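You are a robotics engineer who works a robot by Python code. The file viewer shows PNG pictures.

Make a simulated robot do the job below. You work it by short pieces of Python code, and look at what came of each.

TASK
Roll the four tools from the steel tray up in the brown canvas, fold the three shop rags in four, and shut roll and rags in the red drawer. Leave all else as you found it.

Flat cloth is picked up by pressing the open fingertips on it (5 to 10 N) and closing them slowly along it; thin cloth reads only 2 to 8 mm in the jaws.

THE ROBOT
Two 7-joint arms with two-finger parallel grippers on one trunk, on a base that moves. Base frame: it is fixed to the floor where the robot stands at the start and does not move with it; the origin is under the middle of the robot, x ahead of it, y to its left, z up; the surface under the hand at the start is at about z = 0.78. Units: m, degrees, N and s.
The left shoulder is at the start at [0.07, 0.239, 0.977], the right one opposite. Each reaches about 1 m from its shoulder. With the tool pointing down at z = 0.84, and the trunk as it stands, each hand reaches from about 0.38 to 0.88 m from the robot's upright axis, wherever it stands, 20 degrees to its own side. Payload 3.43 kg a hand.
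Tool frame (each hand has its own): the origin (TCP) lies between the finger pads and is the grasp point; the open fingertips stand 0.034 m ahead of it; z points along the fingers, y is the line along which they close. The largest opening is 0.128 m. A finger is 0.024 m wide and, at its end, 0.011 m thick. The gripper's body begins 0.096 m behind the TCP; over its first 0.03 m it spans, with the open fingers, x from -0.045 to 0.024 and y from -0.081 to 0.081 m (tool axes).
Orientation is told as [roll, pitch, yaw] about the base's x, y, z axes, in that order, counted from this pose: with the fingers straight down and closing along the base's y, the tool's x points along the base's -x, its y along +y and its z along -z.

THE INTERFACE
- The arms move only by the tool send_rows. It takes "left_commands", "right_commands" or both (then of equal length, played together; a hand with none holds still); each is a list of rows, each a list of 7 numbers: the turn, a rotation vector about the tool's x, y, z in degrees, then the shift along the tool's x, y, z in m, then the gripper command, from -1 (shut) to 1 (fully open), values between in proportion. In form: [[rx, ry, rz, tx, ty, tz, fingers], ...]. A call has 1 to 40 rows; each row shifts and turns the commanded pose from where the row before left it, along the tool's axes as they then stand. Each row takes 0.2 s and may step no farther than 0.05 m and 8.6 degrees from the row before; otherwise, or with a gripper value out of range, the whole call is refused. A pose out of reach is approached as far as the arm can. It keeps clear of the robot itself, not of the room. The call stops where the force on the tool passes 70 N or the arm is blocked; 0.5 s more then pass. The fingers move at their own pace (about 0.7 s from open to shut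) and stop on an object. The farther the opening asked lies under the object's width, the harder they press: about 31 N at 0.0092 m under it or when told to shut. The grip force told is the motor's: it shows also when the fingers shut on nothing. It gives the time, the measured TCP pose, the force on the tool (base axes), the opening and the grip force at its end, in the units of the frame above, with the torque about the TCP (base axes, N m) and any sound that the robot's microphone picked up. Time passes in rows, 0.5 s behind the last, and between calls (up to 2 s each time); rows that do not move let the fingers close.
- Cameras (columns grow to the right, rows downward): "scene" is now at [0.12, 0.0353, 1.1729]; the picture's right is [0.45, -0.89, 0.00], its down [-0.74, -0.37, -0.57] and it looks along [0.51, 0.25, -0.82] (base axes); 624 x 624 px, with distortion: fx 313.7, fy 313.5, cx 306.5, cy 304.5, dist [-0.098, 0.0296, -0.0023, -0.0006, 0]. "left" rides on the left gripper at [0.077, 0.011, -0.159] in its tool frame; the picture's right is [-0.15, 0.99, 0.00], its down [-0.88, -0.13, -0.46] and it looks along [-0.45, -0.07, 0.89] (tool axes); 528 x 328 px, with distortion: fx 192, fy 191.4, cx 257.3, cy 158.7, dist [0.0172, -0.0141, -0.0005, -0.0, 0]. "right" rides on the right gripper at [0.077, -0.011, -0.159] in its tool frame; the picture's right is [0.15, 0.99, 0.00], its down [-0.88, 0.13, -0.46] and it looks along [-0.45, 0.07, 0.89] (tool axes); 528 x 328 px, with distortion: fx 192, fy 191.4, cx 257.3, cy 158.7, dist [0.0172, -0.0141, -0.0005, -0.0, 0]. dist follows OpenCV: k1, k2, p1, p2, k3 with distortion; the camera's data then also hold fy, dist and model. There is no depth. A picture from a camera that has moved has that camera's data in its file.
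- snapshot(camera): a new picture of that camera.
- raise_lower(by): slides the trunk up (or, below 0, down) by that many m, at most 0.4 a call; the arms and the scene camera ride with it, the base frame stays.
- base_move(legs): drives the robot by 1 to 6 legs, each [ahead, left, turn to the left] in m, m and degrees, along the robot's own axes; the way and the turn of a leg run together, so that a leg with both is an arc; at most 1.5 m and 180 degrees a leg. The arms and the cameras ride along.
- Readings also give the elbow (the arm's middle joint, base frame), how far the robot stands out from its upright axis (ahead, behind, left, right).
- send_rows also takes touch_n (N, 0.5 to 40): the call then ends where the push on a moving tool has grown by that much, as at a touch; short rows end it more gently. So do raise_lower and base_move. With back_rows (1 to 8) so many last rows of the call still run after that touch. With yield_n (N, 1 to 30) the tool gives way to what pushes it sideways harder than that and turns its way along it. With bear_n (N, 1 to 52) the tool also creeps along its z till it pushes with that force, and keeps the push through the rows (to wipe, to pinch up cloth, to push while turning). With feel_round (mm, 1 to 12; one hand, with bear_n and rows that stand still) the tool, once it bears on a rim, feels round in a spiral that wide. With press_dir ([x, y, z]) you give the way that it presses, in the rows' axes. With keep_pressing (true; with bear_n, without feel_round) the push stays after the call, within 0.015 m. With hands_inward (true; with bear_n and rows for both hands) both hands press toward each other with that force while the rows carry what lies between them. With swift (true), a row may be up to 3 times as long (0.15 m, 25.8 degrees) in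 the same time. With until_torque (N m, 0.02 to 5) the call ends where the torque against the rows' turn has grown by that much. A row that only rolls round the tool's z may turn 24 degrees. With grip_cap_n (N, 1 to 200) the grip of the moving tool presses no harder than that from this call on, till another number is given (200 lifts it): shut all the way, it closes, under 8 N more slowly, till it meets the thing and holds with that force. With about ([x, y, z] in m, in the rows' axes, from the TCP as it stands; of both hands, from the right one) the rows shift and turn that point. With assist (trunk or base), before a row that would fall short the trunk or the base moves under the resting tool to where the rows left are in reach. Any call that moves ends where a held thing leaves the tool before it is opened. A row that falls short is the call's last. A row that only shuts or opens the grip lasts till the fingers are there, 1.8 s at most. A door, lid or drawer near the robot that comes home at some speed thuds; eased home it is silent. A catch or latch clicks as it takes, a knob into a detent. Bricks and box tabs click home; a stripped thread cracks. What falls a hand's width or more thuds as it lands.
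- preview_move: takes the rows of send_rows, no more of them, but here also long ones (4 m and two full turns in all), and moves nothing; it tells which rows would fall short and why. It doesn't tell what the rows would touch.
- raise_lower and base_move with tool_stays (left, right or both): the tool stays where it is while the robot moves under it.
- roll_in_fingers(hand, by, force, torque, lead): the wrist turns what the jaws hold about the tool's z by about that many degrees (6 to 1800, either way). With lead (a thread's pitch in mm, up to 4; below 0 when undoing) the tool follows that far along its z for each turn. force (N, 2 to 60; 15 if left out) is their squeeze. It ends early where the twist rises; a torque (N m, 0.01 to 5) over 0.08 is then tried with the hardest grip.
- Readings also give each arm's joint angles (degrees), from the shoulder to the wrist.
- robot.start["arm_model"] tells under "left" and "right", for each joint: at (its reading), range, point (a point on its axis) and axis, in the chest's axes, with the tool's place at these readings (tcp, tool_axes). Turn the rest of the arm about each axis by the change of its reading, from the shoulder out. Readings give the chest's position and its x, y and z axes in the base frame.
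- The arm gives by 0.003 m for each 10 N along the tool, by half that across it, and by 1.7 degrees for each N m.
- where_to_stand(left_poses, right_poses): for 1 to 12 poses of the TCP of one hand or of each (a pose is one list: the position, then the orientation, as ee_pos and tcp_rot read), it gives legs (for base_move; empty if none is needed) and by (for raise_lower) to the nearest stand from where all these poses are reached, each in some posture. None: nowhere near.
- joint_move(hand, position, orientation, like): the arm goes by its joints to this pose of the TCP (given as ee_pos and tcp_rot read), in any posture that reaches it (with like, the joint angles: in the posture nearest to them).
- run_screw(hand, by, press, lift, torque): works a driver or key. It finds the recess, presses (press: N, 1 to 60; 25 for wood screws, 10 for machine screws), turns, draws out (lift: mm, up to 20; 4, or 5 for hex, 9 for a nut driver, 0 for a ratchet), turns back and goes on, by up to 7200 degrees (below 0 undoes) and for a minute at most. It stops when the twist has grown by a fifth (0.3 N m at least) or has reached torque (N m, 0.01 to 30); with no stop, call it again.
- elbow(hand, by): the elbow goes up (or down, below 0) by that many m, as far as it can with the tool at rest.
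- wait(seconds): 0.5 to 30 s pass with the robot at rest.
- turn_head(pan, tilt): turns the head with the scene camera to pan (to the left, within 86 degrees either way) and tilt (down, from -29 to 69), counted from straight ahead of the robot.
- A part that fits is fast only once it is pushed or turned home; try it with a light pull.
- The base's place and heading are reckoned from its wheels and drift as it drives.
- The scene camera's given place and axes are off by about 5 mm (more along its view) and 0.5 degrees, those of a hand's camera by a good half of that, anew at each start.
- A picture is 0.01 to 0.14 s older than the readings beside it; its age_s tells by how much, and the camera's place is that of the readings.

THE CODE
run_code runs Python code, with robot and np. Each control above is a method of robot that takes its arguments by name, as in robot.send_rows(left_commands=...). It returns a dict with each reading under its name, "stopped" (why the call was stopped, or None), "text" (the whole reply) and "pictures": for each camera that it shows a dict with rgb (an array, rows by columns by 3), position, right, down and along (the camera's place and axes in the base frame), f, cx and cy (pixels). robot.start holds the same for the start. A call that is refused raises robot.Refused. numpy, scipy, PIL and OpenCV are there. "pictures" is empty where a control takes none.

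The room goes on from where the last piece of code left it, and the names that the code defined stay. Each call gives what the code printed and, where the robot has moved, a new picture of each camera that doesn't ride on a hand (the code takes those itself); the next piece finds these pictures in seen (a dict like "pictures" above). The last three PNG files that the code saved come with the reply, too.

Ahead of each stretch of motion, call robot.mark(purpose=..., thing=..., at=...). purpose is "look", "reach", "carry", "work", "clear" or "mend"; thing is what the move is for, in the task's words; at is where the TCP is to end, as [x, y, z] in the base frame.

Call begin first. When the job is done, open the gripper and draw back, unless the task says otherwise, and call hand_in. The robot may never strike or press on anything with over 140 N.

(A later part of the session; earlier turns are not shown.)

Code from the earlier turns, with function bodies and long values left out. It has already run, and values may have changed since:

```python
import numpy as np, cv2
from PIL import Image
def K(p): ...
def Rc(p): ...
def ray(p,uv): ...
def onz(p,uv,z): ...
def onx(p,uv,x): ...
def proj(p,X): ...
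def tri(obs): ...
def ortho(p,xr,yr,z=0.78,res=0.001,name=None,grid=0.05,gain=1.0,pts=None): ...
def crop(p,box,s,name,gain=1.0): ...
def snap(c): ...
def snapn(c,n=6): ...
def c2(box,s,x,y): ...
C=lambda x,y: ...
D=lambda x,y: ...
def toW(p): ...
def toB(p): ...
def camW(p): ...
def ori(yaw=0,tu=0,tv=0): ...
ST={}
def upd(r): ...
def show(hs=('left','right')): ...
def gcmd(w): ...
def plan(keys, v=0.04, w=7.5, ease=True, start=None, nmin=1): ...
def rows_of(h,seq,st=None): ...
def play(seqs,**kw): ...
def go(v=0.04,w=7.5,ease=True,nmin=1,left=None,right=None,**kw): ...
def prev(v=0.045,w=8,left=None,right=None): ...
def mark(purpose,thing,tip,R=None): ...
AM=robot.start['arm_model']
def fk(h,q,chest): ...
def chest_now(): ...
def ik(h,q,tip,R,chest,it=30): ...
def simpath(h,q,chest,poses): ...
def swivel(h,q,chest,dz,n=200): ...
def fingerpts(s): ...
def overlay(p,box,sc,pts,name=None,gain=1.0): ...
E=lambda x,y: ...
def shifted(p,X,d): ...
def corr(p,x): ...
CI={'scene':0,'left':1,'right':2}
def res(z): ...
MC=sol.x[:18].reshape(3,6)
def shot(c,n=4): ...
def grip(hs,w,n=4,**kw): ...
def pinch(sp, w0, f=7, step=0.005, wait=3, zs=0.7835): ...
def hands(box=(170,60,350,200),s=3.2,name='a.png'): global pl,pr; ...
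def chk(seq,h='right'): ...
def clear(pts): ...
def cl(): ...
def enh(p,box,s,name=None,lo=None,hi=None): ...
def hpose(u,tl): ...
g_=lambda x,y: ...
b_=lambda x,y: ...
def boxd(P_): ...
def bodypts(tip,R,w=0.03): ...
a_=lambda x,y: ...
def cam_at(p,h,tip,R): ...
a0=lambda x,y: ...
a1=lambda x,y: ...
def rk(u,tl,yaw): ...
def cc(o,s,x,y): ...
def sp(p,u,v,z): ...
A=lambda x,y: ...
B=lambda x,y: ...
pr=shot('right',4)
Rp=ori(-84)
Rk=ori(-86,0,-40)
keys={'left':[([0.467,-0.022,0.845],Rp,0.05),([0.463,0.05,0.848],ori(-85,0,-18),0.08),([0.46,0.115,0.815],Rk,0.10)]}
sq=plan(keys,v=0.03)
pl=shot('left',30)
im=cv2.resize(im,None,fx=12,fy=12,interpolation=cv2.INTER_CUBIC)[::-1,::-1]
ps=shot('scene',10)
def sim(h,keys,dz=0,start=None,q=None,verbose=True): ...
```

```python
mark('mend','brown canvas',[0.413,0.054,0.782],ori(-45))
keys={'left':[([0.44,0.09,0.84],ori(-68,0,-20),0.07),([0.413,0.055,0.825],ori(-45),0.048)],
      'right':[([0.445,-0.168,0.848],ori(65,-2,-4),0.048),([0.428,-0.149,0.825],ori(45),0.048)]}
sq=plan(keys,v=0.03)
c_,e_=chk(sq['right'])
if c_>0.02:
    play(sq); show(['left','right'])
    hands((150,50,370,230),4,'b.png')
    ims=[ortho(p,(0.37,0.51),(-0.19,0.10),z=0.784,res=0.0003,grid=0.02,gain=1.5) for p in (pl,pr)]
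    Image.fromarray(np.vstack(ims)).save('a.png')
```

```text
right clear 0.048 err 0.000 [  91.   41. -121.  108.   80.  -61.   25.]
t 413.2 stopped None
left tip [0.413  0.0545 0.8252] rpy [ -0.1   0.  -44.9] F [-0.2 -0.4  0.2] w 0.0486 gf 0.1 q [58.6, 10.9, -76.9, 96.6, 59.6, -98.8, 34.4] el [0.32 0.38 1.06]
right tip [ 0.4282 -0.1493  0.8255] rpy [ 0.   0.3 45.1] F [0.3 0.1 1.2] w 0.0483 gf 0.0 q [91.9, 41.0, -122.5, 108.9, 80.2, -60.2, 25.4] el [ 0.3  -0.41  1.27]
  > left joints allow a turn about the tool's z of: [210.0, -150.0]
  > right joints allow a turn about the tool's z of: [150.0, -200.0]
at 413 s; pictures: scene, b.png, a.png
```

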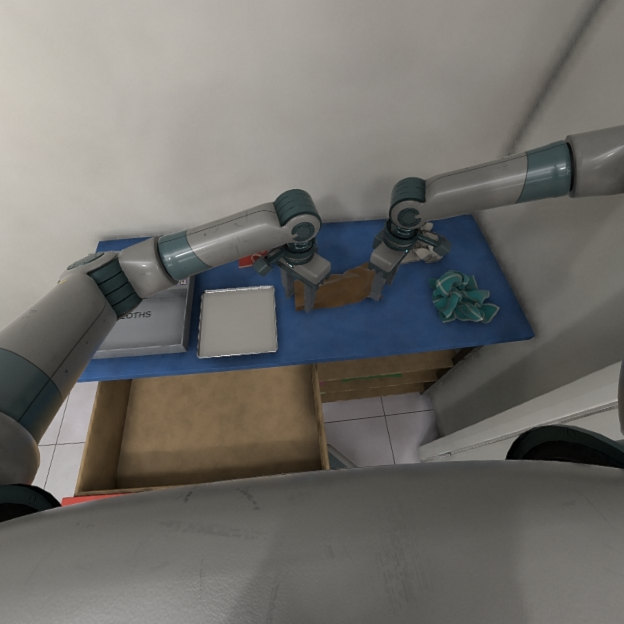

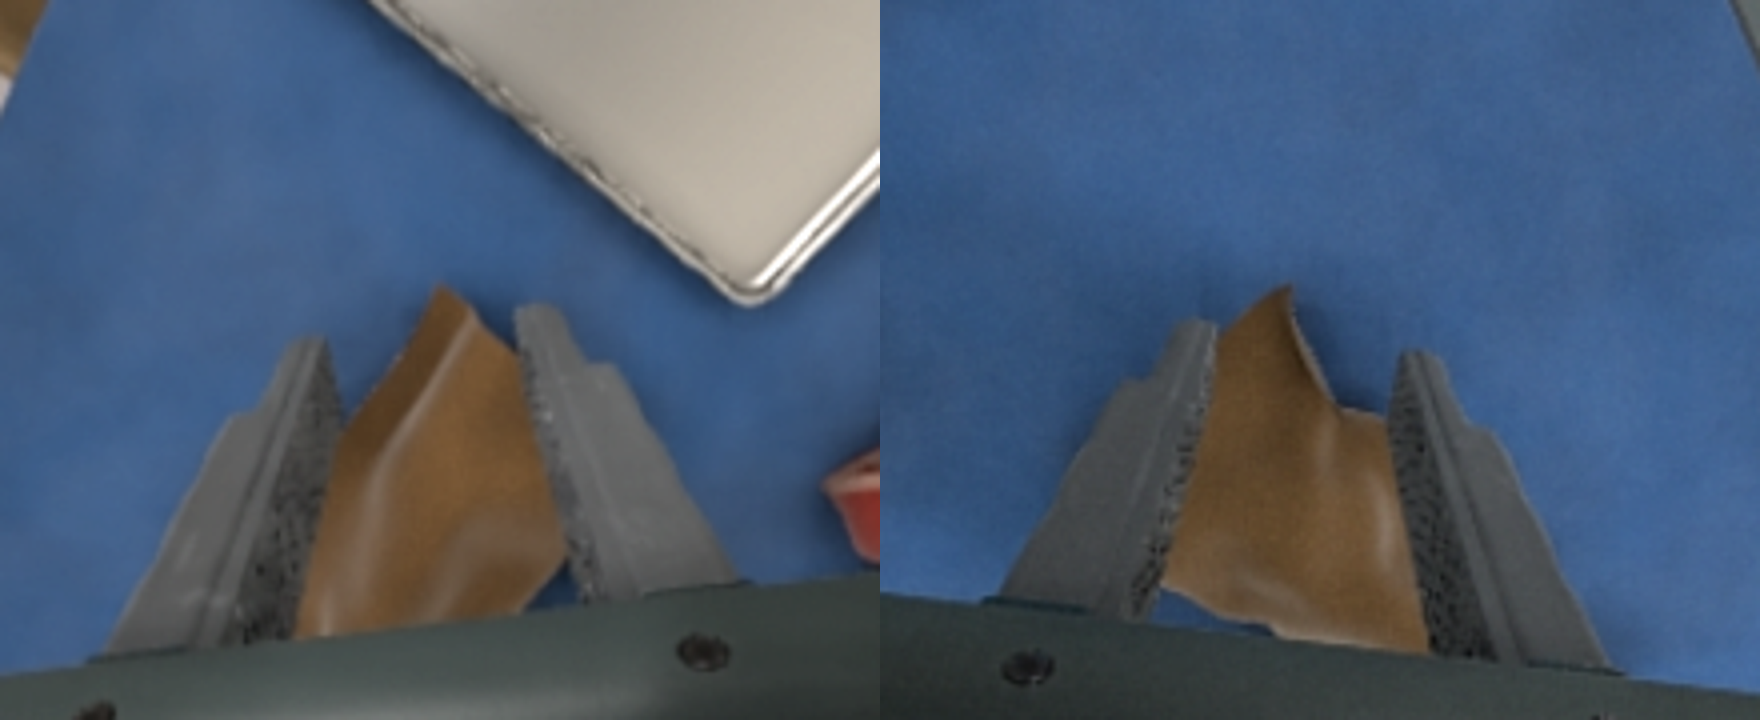

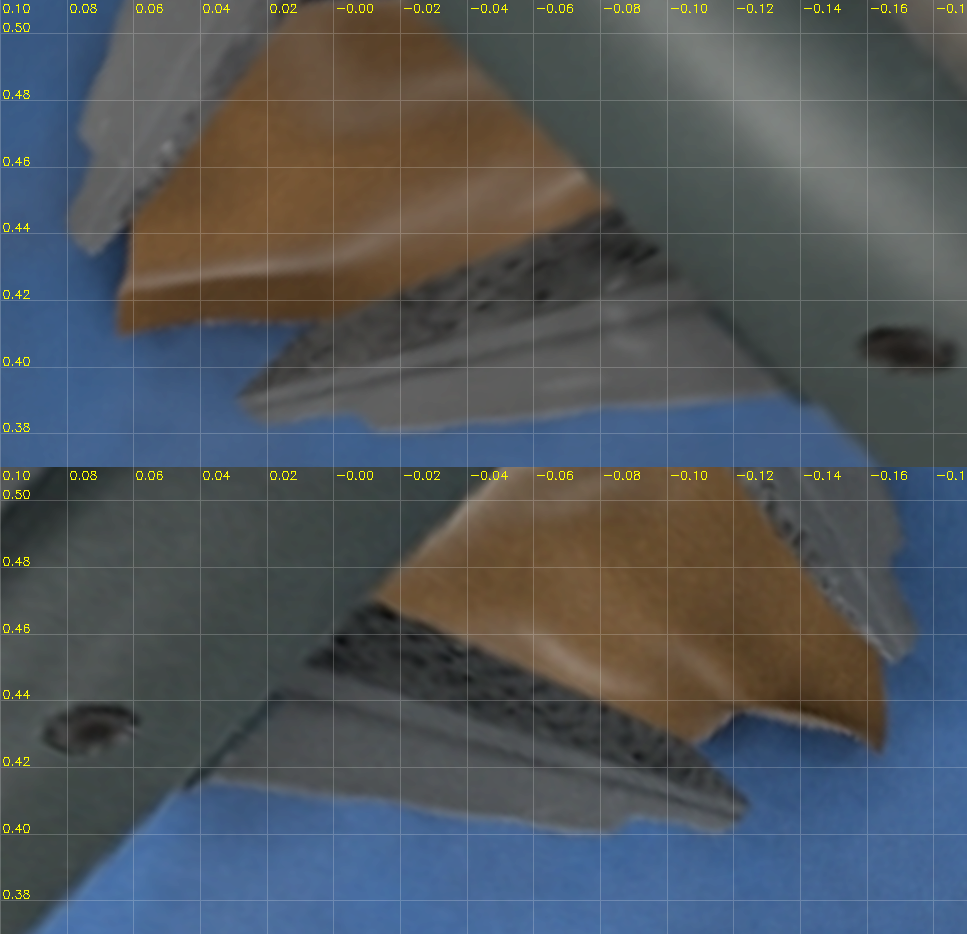

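```python
RL=ori(-35); RR=ori(37)
pinch({'left':((0.419,0.057),RL,0),'right':((0.435,-0.156),RR,0)},0.046,f=7,step=0.007,wait=2)
mark('mend','brown canvas',[0.57,0.055,0.905],ori(-90))
keys={'left':[([0.422,0.057,0.81],ori(-45),0),([0.455,0.055,0.865],ori(-68),0),([0.51,0.055,0.895],ori(-85),0),([0.57,0.055,0.905],ori(-90),0)],
      'right':[([0.438,-0.156,0.81],ori(47),0),([0.468,-0.156,0.865],ori(70),0),([0.52,-0.156,0.895],ori(86),0),([0.575,-0.156,0.905],ori(90),0)]}
sq=plan(keys,v=0.02)
c_,e_=chk(sq['right'])
if c_>0.02:
    play(sq); show(['left','right'])
    ps=shot('scene',6); crop(ps,(270,205,400,335),8,'a.png',1.6)
    hands((130,50,390,230),3.4,'b.png')
```

```text
t 423.7 stopped None
left tip [0.4185 0.055  0.7808] rpy [ -0.5  -0.2 -35.1] F [-2.6 -3.3  6.7] w 0.0019 gf 22.6 q [54.6, 10.5, -76.7, 91.9, 55.4, -95.4, 39.9] el [0.3  0.38 1.04]
right tip [ 0.4352 -0.1555  0.7799] rpy [ 0.   0.  37.1] F [-0.5  0.9  6.6] w 0.0027 gf 12.5 q [86.8, 39.8, -122.8, 103.7, 77.7, -57.1, 31.6] el [ 0.3  -0.4   1.24]
  > left joints allow a turn about the tool's z of: [220.0, -150.0]
  > right joints allow a turn about the tool's z of: [140.0, -200.0]
right clear 0.051 err 0.000 [  96.   32. -117.   80.   99.  -68.  -44.]
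t 427.0 stopped None
left tip [0.5706 0.0562 0.9014] rpy [  0.2   0.5 -89.8] F [-0.  -1.1 -0.1] w 0.0019 gf 22.6 q [73.7, 4.0, -76.8, 66.3, 69.6, -94.1, -30.6] el [0.37 0.33 1.16]
right tip [ 0.5753 -0.1563  0.9021] rpy [-0.1 -0.2 89.6] F [-0.3  0.4  0.6] w 0.0023 gf 11.6 q [95.7, 33.3, -116.3, 82.0, 98.2, -67.5, -43.3] el [ 0.33 -0.36  1.3 ]
  > left joints allow a turn about the tool's z of: [140.0, -220.0]
  > right joints allow a turn about the tool's z of: [220.0, -120.0]
at 427 s; pictures: scene, a.png, b.png
```

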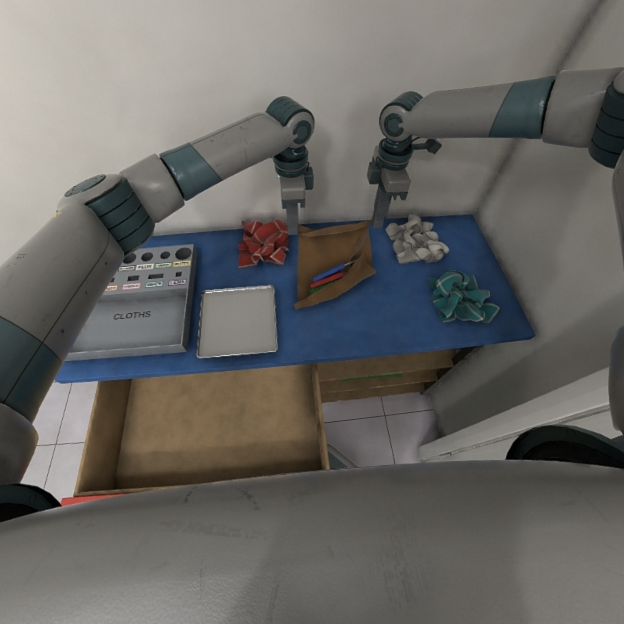

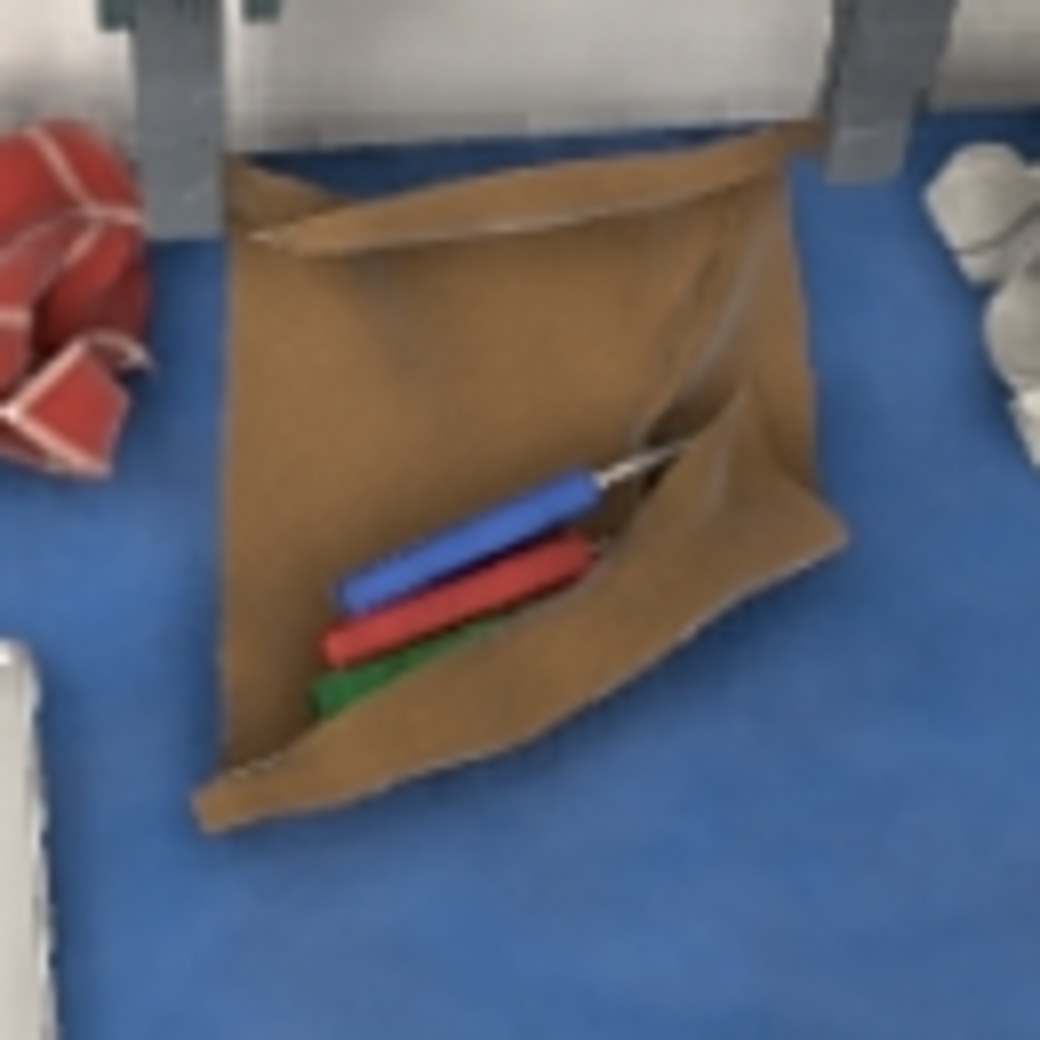

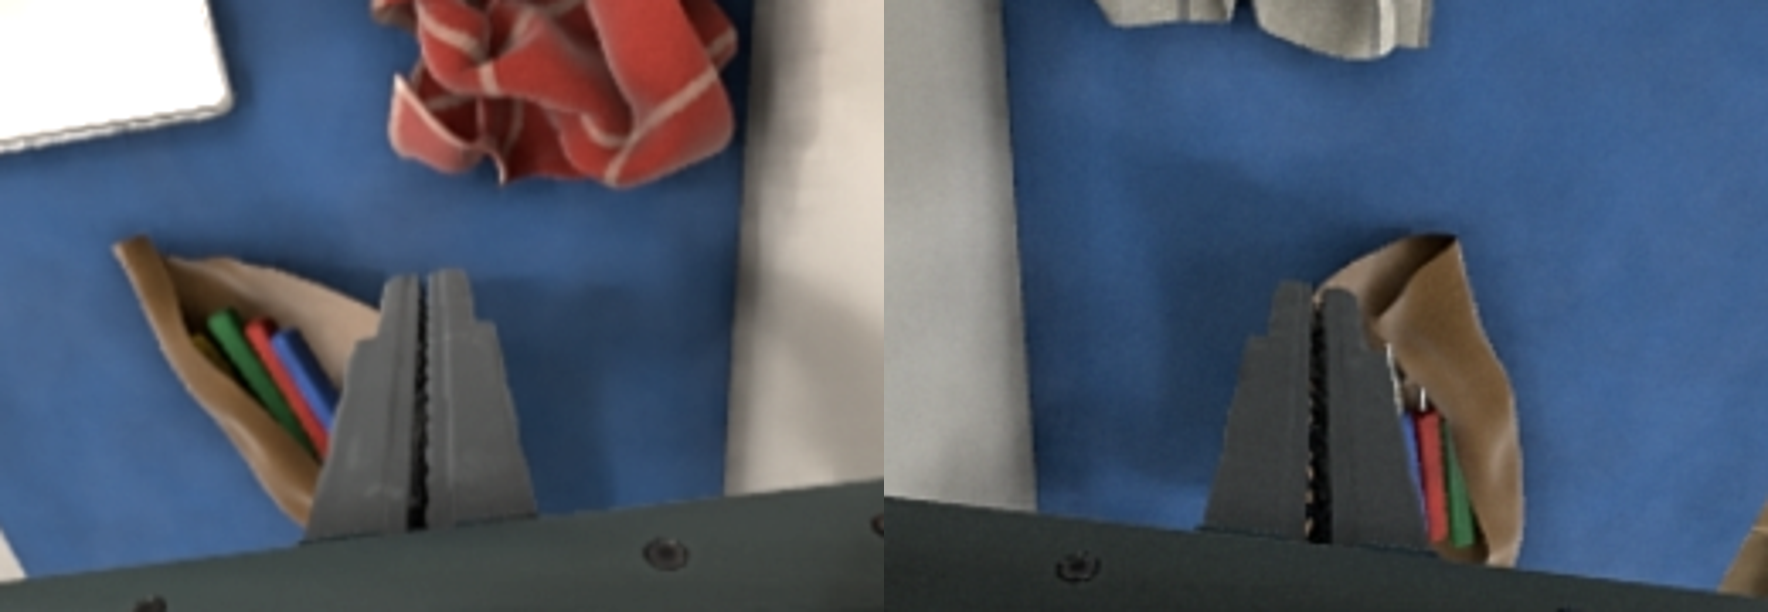

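```python
mark('mend','brown canvas',[0.50,0.055,0.975],ori(-90))
keys={'left':[([0.545,0.055,0.945],ori(-90),0),([0.50,0.055,0.975],ori(-90),0)],
      'right':[([0.545,-0.156,0.945],ori(90),0),([0.495,-0.156,0.975],ori(90),0)]}
sq=plan(keys,v=0.014)
c_,e_=chk(sq['right'])
if c_>0.02:
    play(sq); show(['left','right'])
    ps=shot('scene',6); crop(ps,(270,205,410,345),7,'a.png',1.6)
    hands((130,50,390,230),3.4,'b.png')
```

```text
right clear 0.051 err 0.000 [ 105.   41. -117.  102.   98.  -72.  -33.]
t 429.4 stopped None
left tip [0.5004 0.0555 0.9752] rpy [ -0.2   0.1 -90.1] F [-0.  -0.6 -0.3] w 0.0019 gf 22.9 q [77.6, 9.0, -76.1, 85.5, 76.6, -100.7, -16.7] el [0.37 0.37 1.19]
right tip [ 0.4956 -0.1564  0.9751] rpy [ 0.4  0.2 90.1] F [0.  0.  0.1] w 0.0023 gf 11.9 q [104.7, 40.8, -116.5, 101.7, 97.9, -71.9, -32.7] el [ 0.29 -0.41  1.35]
  > left joints allow a turn about the tool's z of: [150.0, -190.0]
  > right joints allow a turn about the tool's z of: [210.0, -140.0]
at 430 s; pictures: scene, a.png, b.png
```

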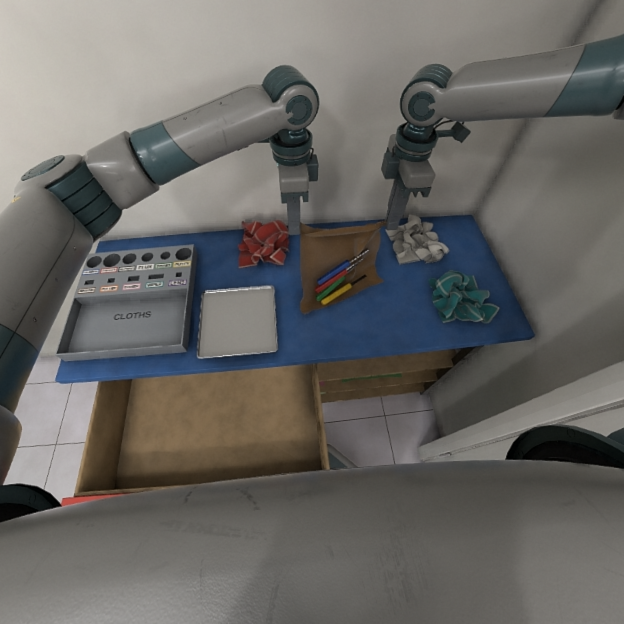

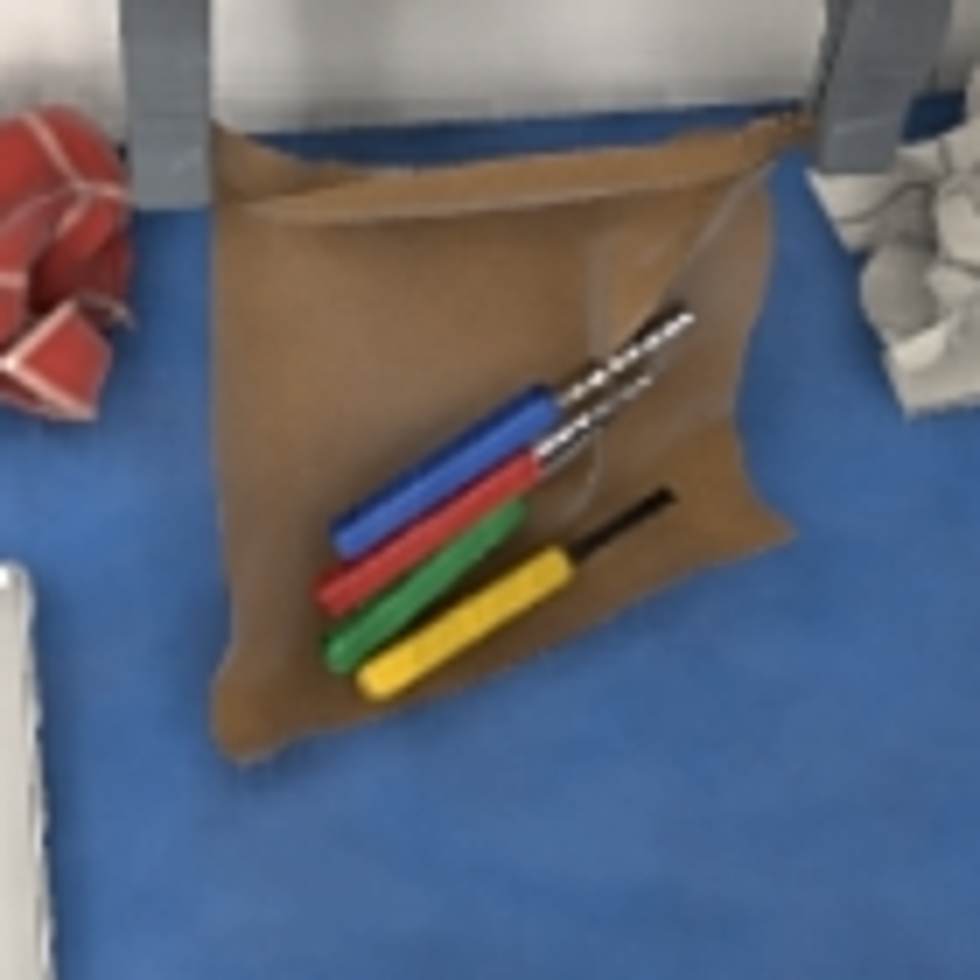

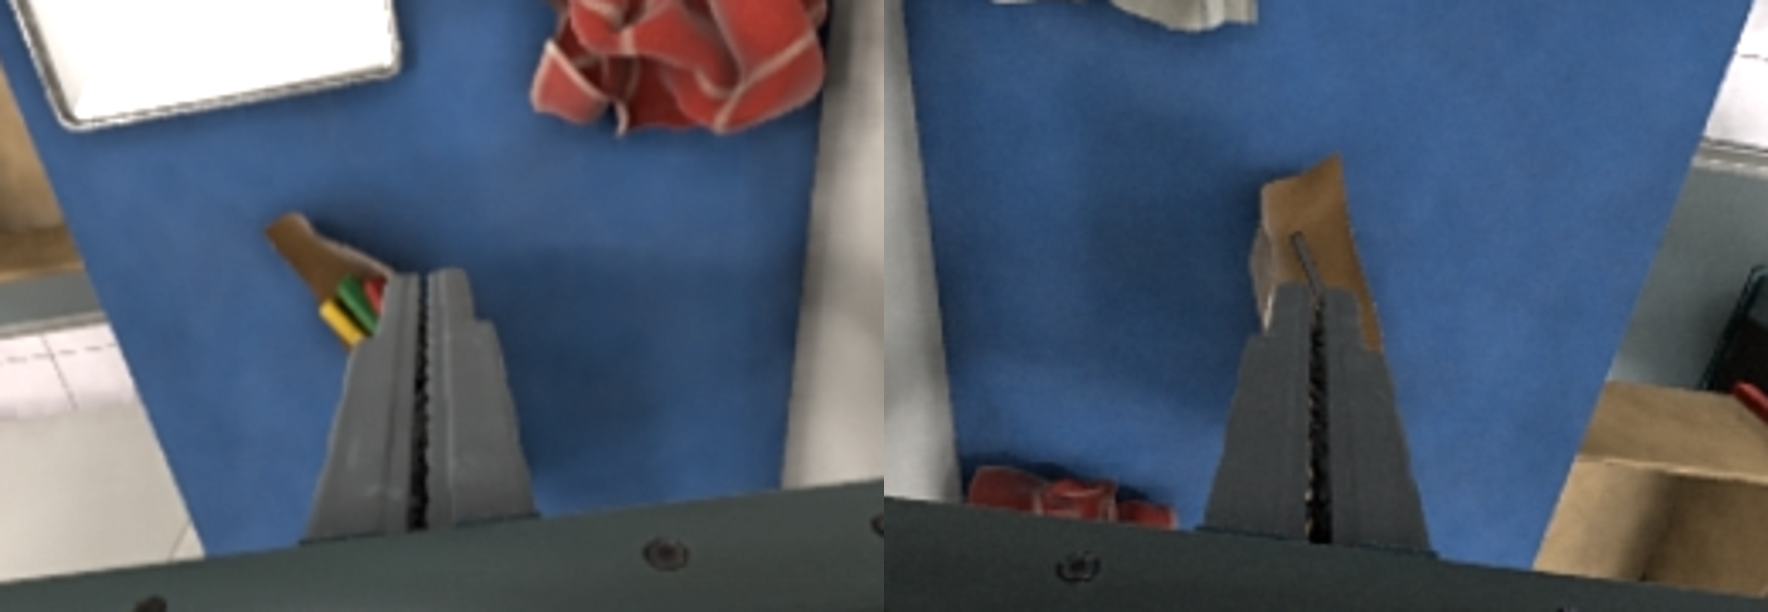

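```python
mark('mend','brown canvas',[0.475,0.055,1.03],ori(-90))
keys={'left':[([0.478,0.055,1.0],ori(-90),0),([0.475,0.055,1.025],ori(-90),0)],
      'right':[([0.465,-0.155,1.005],ori(90),0),([0.458,-0.155,1.035],ori(90),0)]}
sq=plan(keys,v=0.008)
c_,e_=chk(sq['right'])
if c_>0.02:
    play(sq); show(['left','right'])
    ps=shot('scene',6); crop(ps,(270,205,420,355),6.5,'a.png',1.6)
    hands((130,50,390,230),3.4,'b.png')
```

```text
right clear 0.031 err 0.000 [ 111.   44. -115.  109.  101.  -76.  -29.]
t 432.3 stopped None
left tip [0.4744 0.0551 1.0246] rpy [ -0.2  -0.3 -90.1] F [-0.3 -0.8 -0.3] w 0.0019 gf 23.0 q [85.3, 10.9, -80.3, 91.4, 85.5, -98.5, -10.6] el [0.38 0.38 1.25]
right tip [ 0.4578 -0.1555  1.0349] rpy [ 0.   0.2 90. ] F [0.3 0.6 0.3] w 0.0023 gf 12.0 q [111.3, 44.0, -115.1, 109.8, 100.9, -76.0, -28.5] el [ 0.27 -0.43  1.38]
  > left joints allow a turn about the tool's z of: [160.0, -180.0]
  > right joints allow a turn about the tool's z of: [210.0, -140.0]
at 433 s; pictures: scene, a.png, b.png
```

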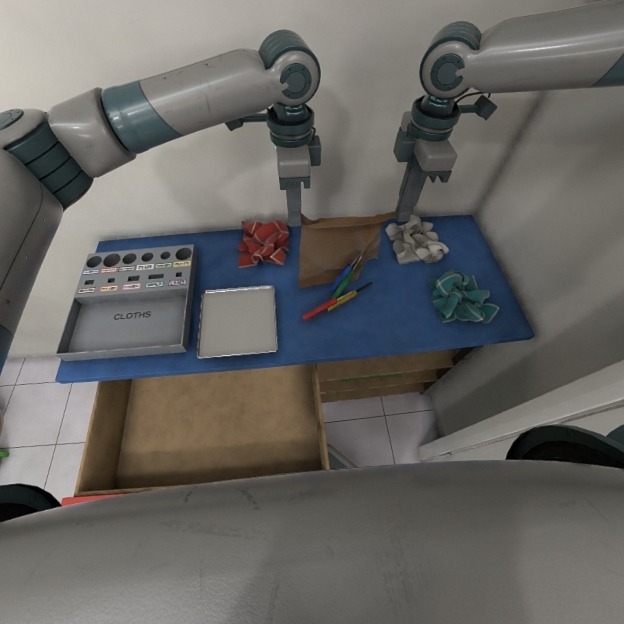

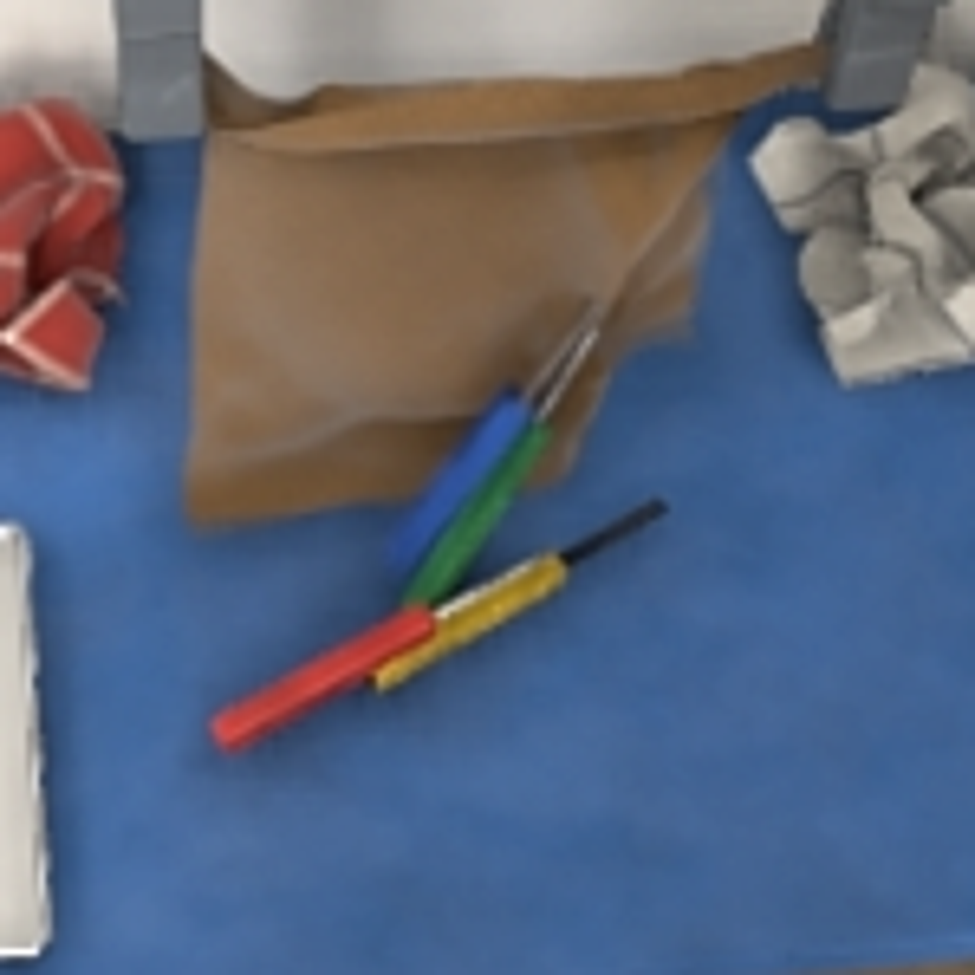

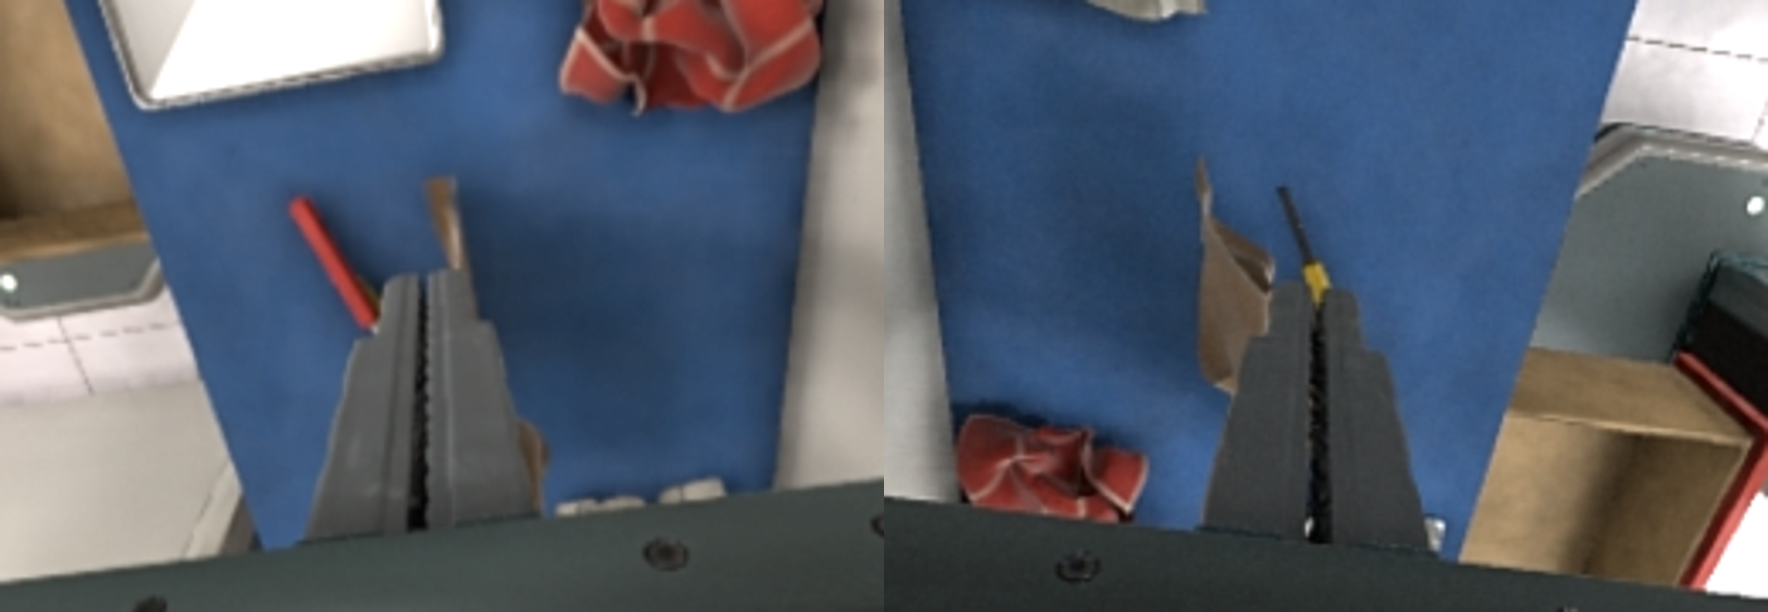

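```python
ps=shot('scene',10); pl=shot('left',8); pr=shot('right',8)
B=lambda x,y:(ps,c2((270,205),6.5,x,y)); A=lambda x,y:(pl,c2((130,50),3.4,x,y)); C=lambda x,y:(pr,c2((130,50),3.4,x-884,y))
print('BL',tri([B(192,530),A(428,180)]),tri([B(192,530),A(455,178)]))
print('BR',tri([B(692,335),C(1201,157)]))
crop(ps,(320,225,400,300),13,'a.png',1.8)
crop(pr,(200,85,280,185),10,'b.png',1.8)
```

```text
BL (array([0.4723, 0.0495, 0.8001]), [array([-0.3,  0.1]), array([0.2, 0.4])]) (array([0.4887, 0.0461, 0.7775]), [array([ 0.5, -0.2]), array([-0.2, -0.7])])
BR (array([ 0.5294, -0.1623,  0.8279]), [array([0.6, 0.4]), array([-0.7,  0.7])])
at 434 s; pictures: a.png, b.png
```

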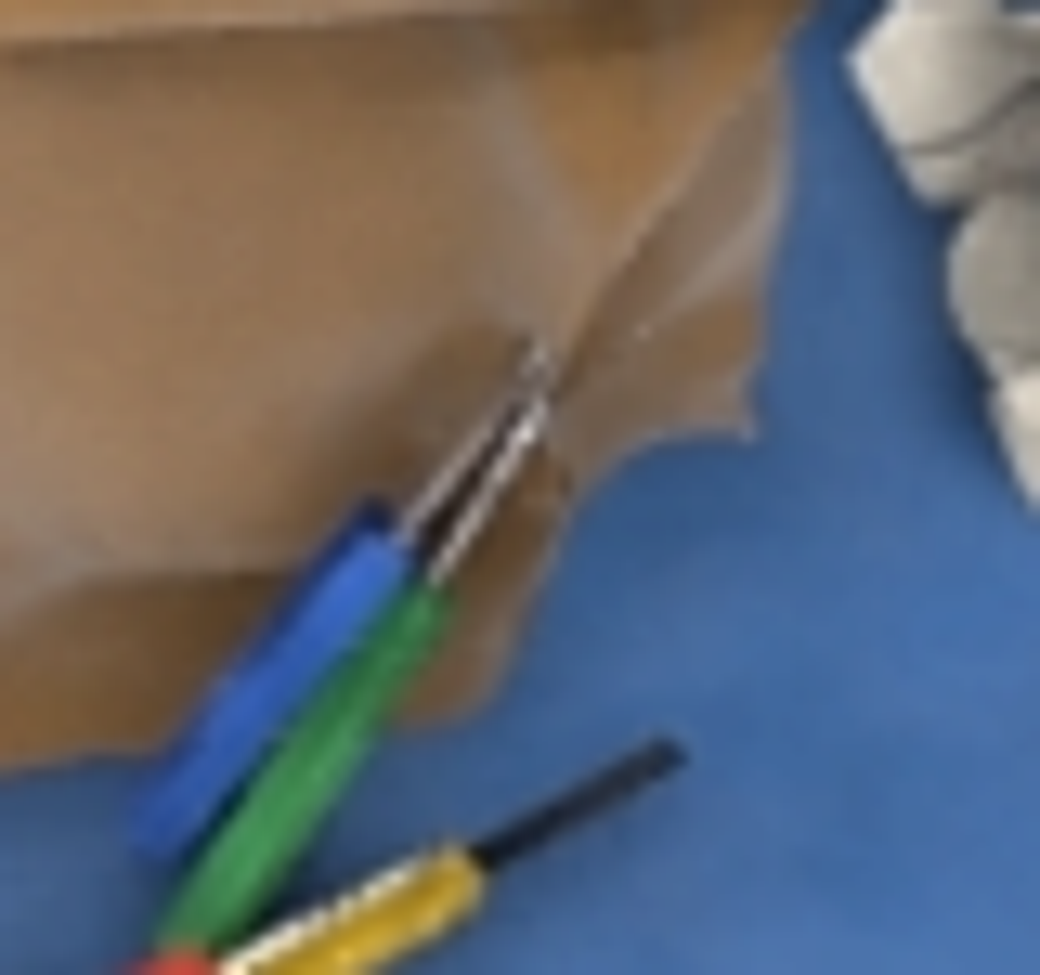

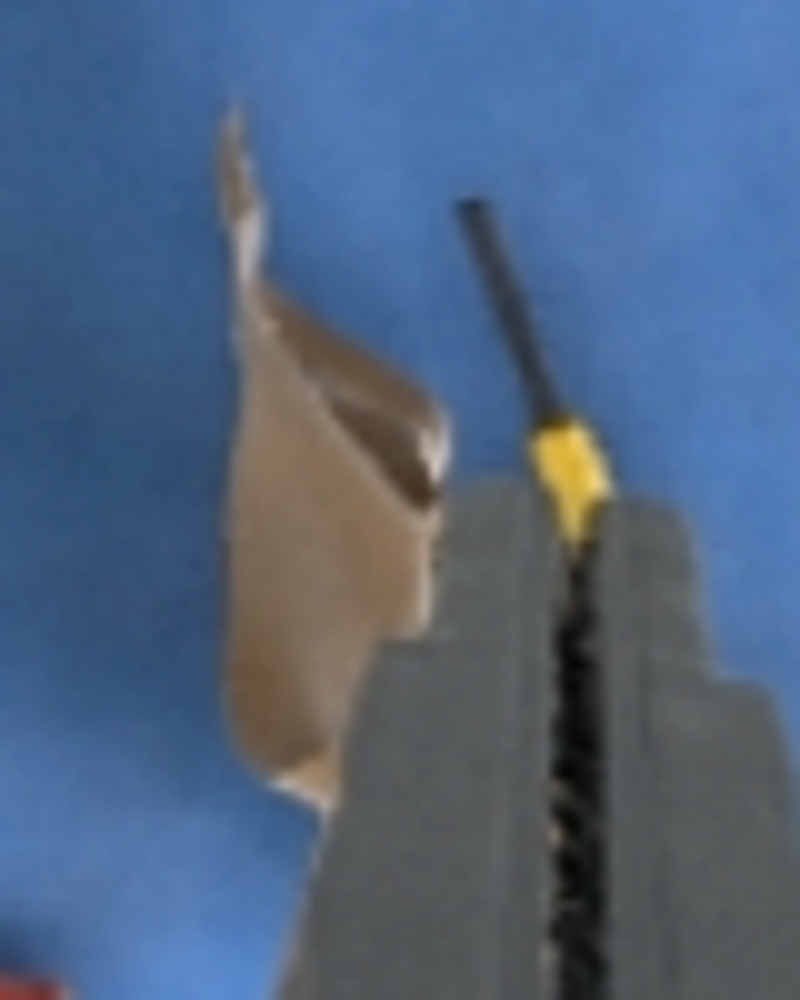

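```python
p0=robot.start['pictures']['scene']
try:
    q0=corr(camW(p0),MC[CI['scene']])
    ortho(q0,(0.26,0.74),(-0.55,0.35),z=0.783,res=0.0007,grid=0.05,gain=1.5,name='a.png')
except Exception as e: print(e)
Image.fromarray(p0['rgb']).resize((1248,1248)).save('b.png')
```

```text
at 434 s; pictures: a.png, b.png
```

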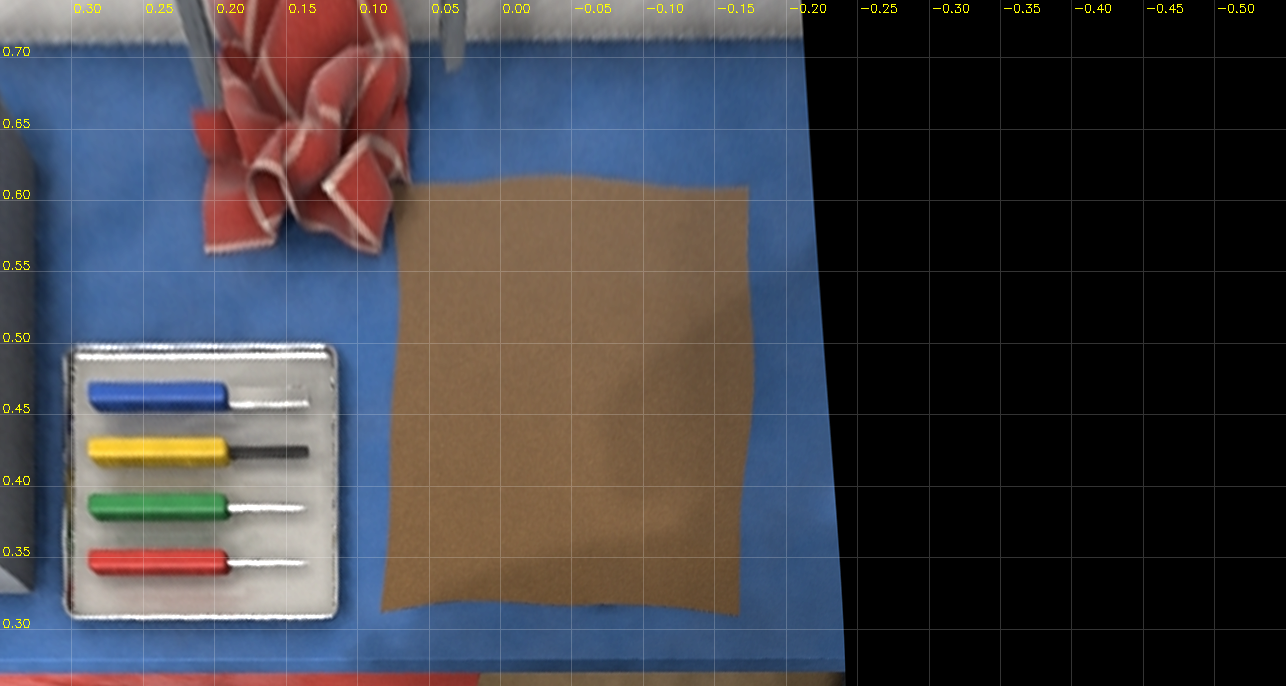

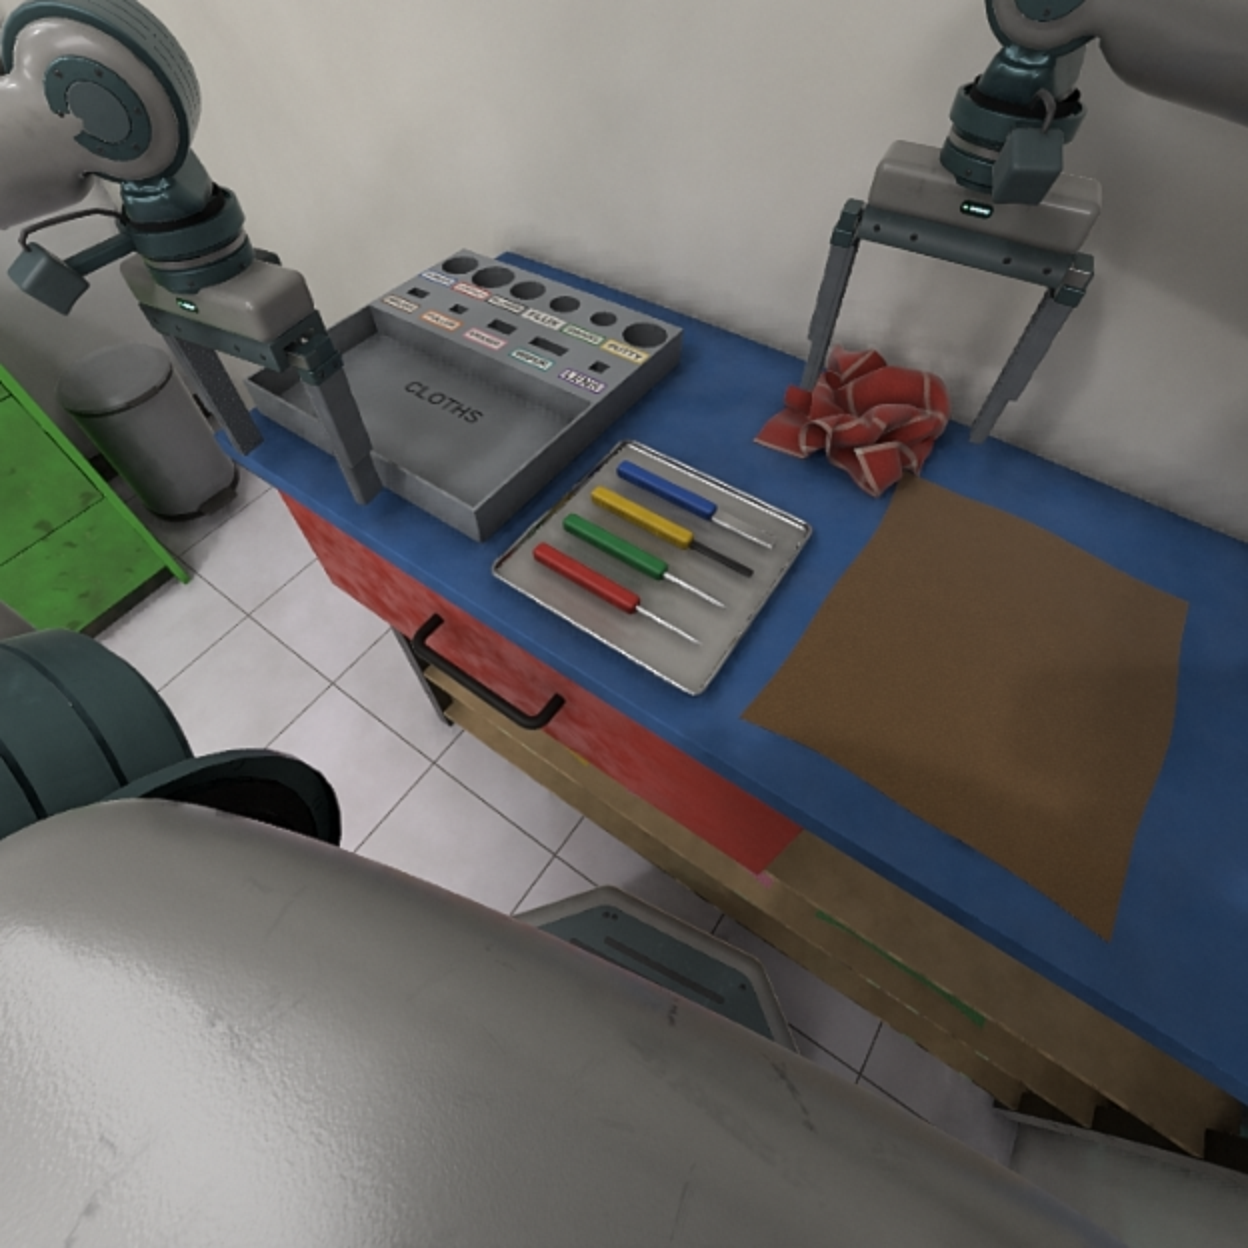

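```python
mark('mend','brown canvas',[0.62,0.035,0.95],ori(-90))
keys={'left':[([0.54,0.048,0.99],ori(-90),0),([0.62,0.035,0.95],ori(-90,4),0)],
      'right':[([0.535,-0.162,0.99],ori(90),0),([0.62,-0.175,0.95],ori(90,4),0)]}
sq=plan(keys,v=0.014)
c_,e_=chk(sq['right'])
if c_>0.02:
    play(sq); show(['left','right'])
    ps=shot('scene',6); crop(ps,(270,185,420,335),6.5,'a.png',1.6)
    hands((100,50,420,230),2.8,'b.png')
```

```text
right clear 0.034 err 0.000 [  98.   33. -115.   75.   99.  -69.  -49.]
t 437.6 stopped None
left tip [0.6209 0.0356 0.9504] rpy [  4.3   0.1 -89.8] F [-0.2 -0.3  0.4] w 0.0019 gf 22.9 q [82.3, -0.4, -83.6, 55.8, 76.2, -88.3, -34.5] el [0.38 0.29 1.22]
right tip [ 0.6203 -0.174   0.9505] rpy [-4.2 -0.2 90.1] F [0.1 0.5 0.7] w 0.0023 gf 12.0 q [98.6, 33.2, -114.9, 76.8, 99.1, -68.8, -48.7] el [ 0.33 -0.36  1.32]
  > left joints allow a turn about the tool's z of: [130.0, -210.0]
  > right joints allow a turn about the tool's z of: [230.0, -120.0]
at 438 s; pictures: scene, a.png, b.png
```

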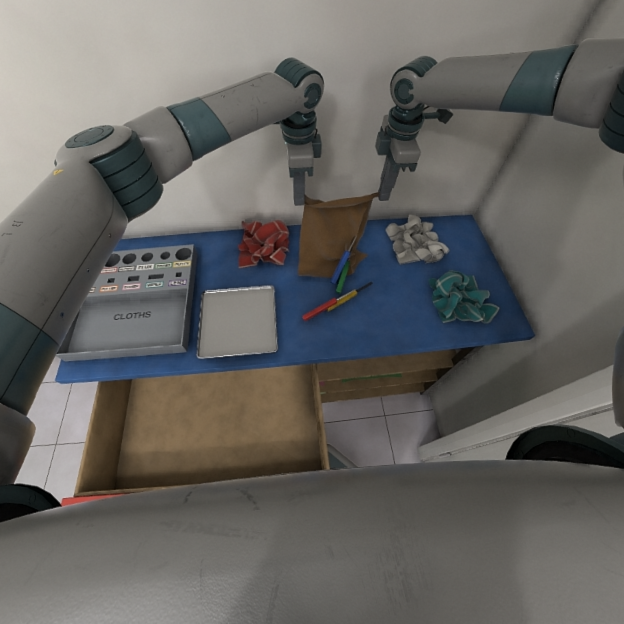

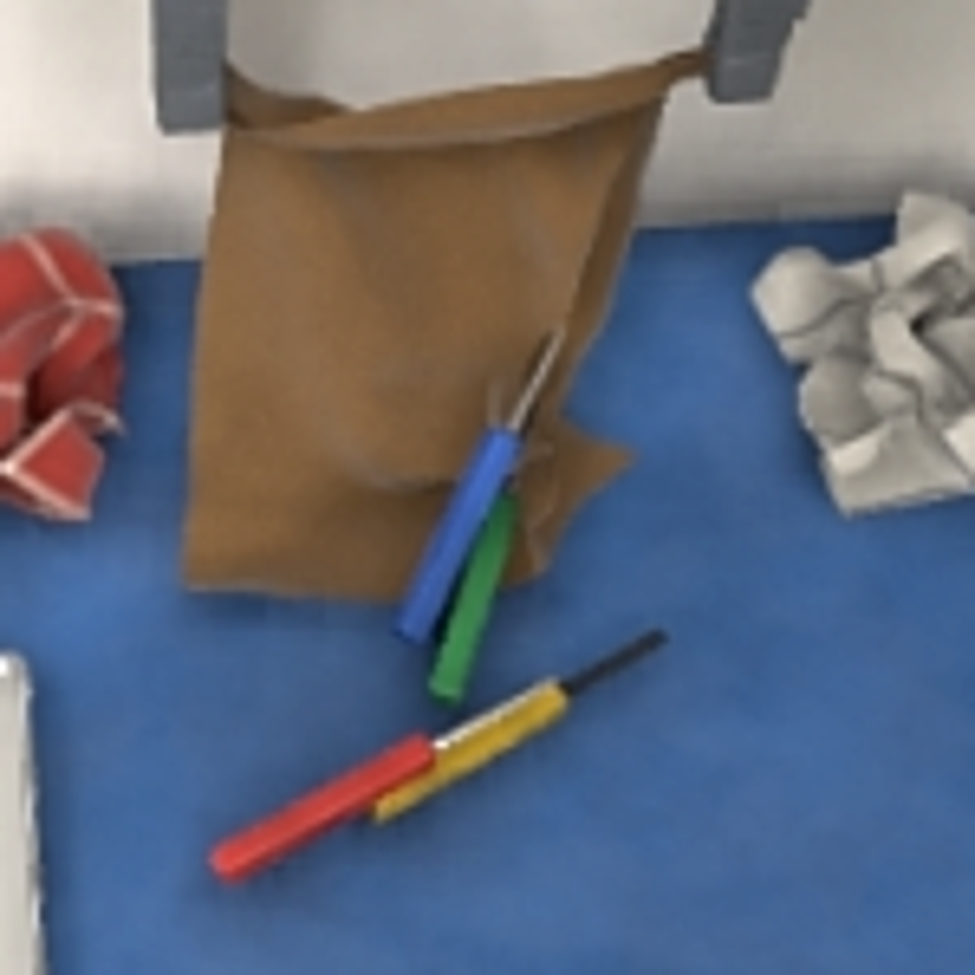

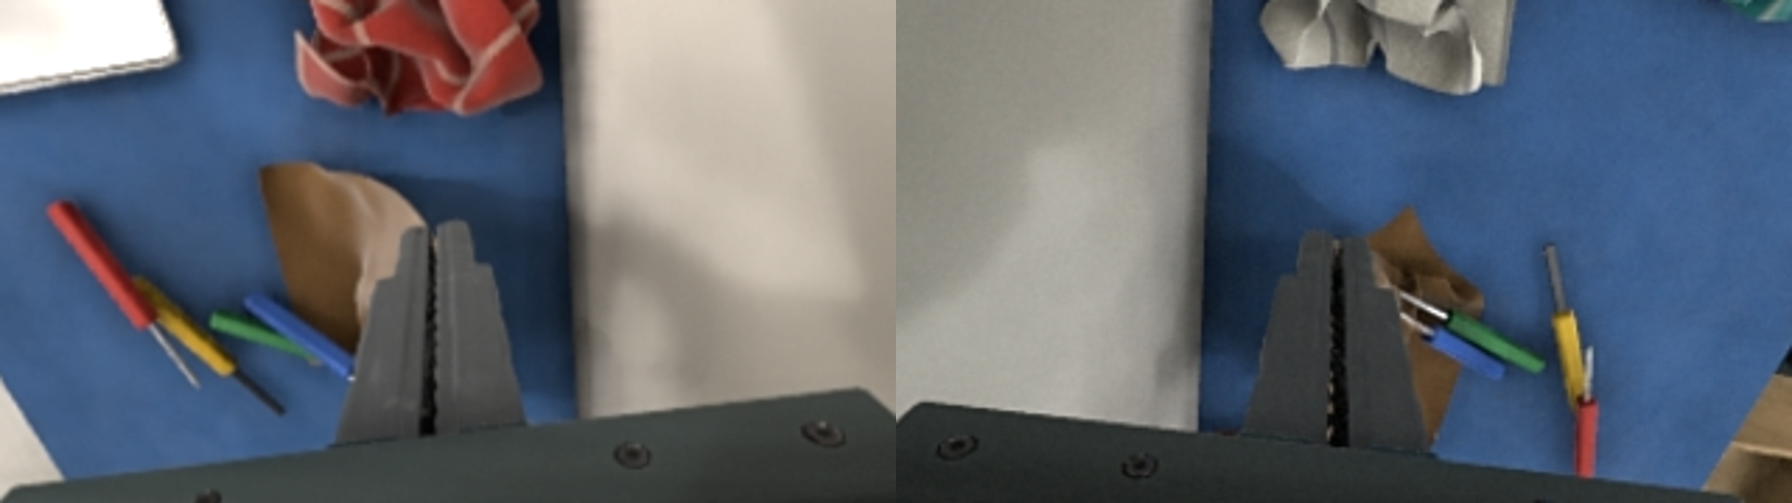

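```python
mark('mend','brown canvas',[0.655,0.03,0.81],ori(-90,14))
keys={'left':[([0.648,0.03,0.89],ori(-90,13),0),([0.655,0.03,0.812],ori(-90,15),0)],
      'right':[([0.648,-0.178,0.89],ori(90,13),0),([0.655,-0.178,0.812],ori(90,15),0)]}
sq=plan(keys,v=0.02)
c_,e_=chk(sq['right'])
if c_>0.02:
    play(sq); show(['left','right'])
    ps=shot('scene',6); crop(ps,(270,195,420,335),6.5,'a.png',1.6)
    hands((60,50,480,230),2.2,'b.png')
```

```text
right clear 0.062 err 0.000 [  87.   30. -119.   72.   84.  -49.  -42.]
t 439.9 stopped None
left tip [0.6551 0.0295 0.812 ] rpy [ 15.1   0.  -90.1] F [ 0.1 -0.3  0.1] w 0.0019 gf 22.8 q [72.7, -2.8, -91.2, 49.6, 63.8, -69.7, -32.9] el [0.36 0.28 1.15]
right tip [ 0.6554 -0.1781  0.8126] rpy [-15.    0.1  90. ] F [0.7 0.  0.6] w 0.0023 gf 11.7 q [86.6, 31.0, -118.2, 72.6, 83.4, -49.8, -41.5] el [ 0.34 -0.35  1.24]
  > left joints allow a turn about the tool's z of: [140.0, -230.0]
  > right joints allow a turn about the tool's z of: [220.0, -130.0]
at 440 s; pictures: scene, a.png, b.png
```

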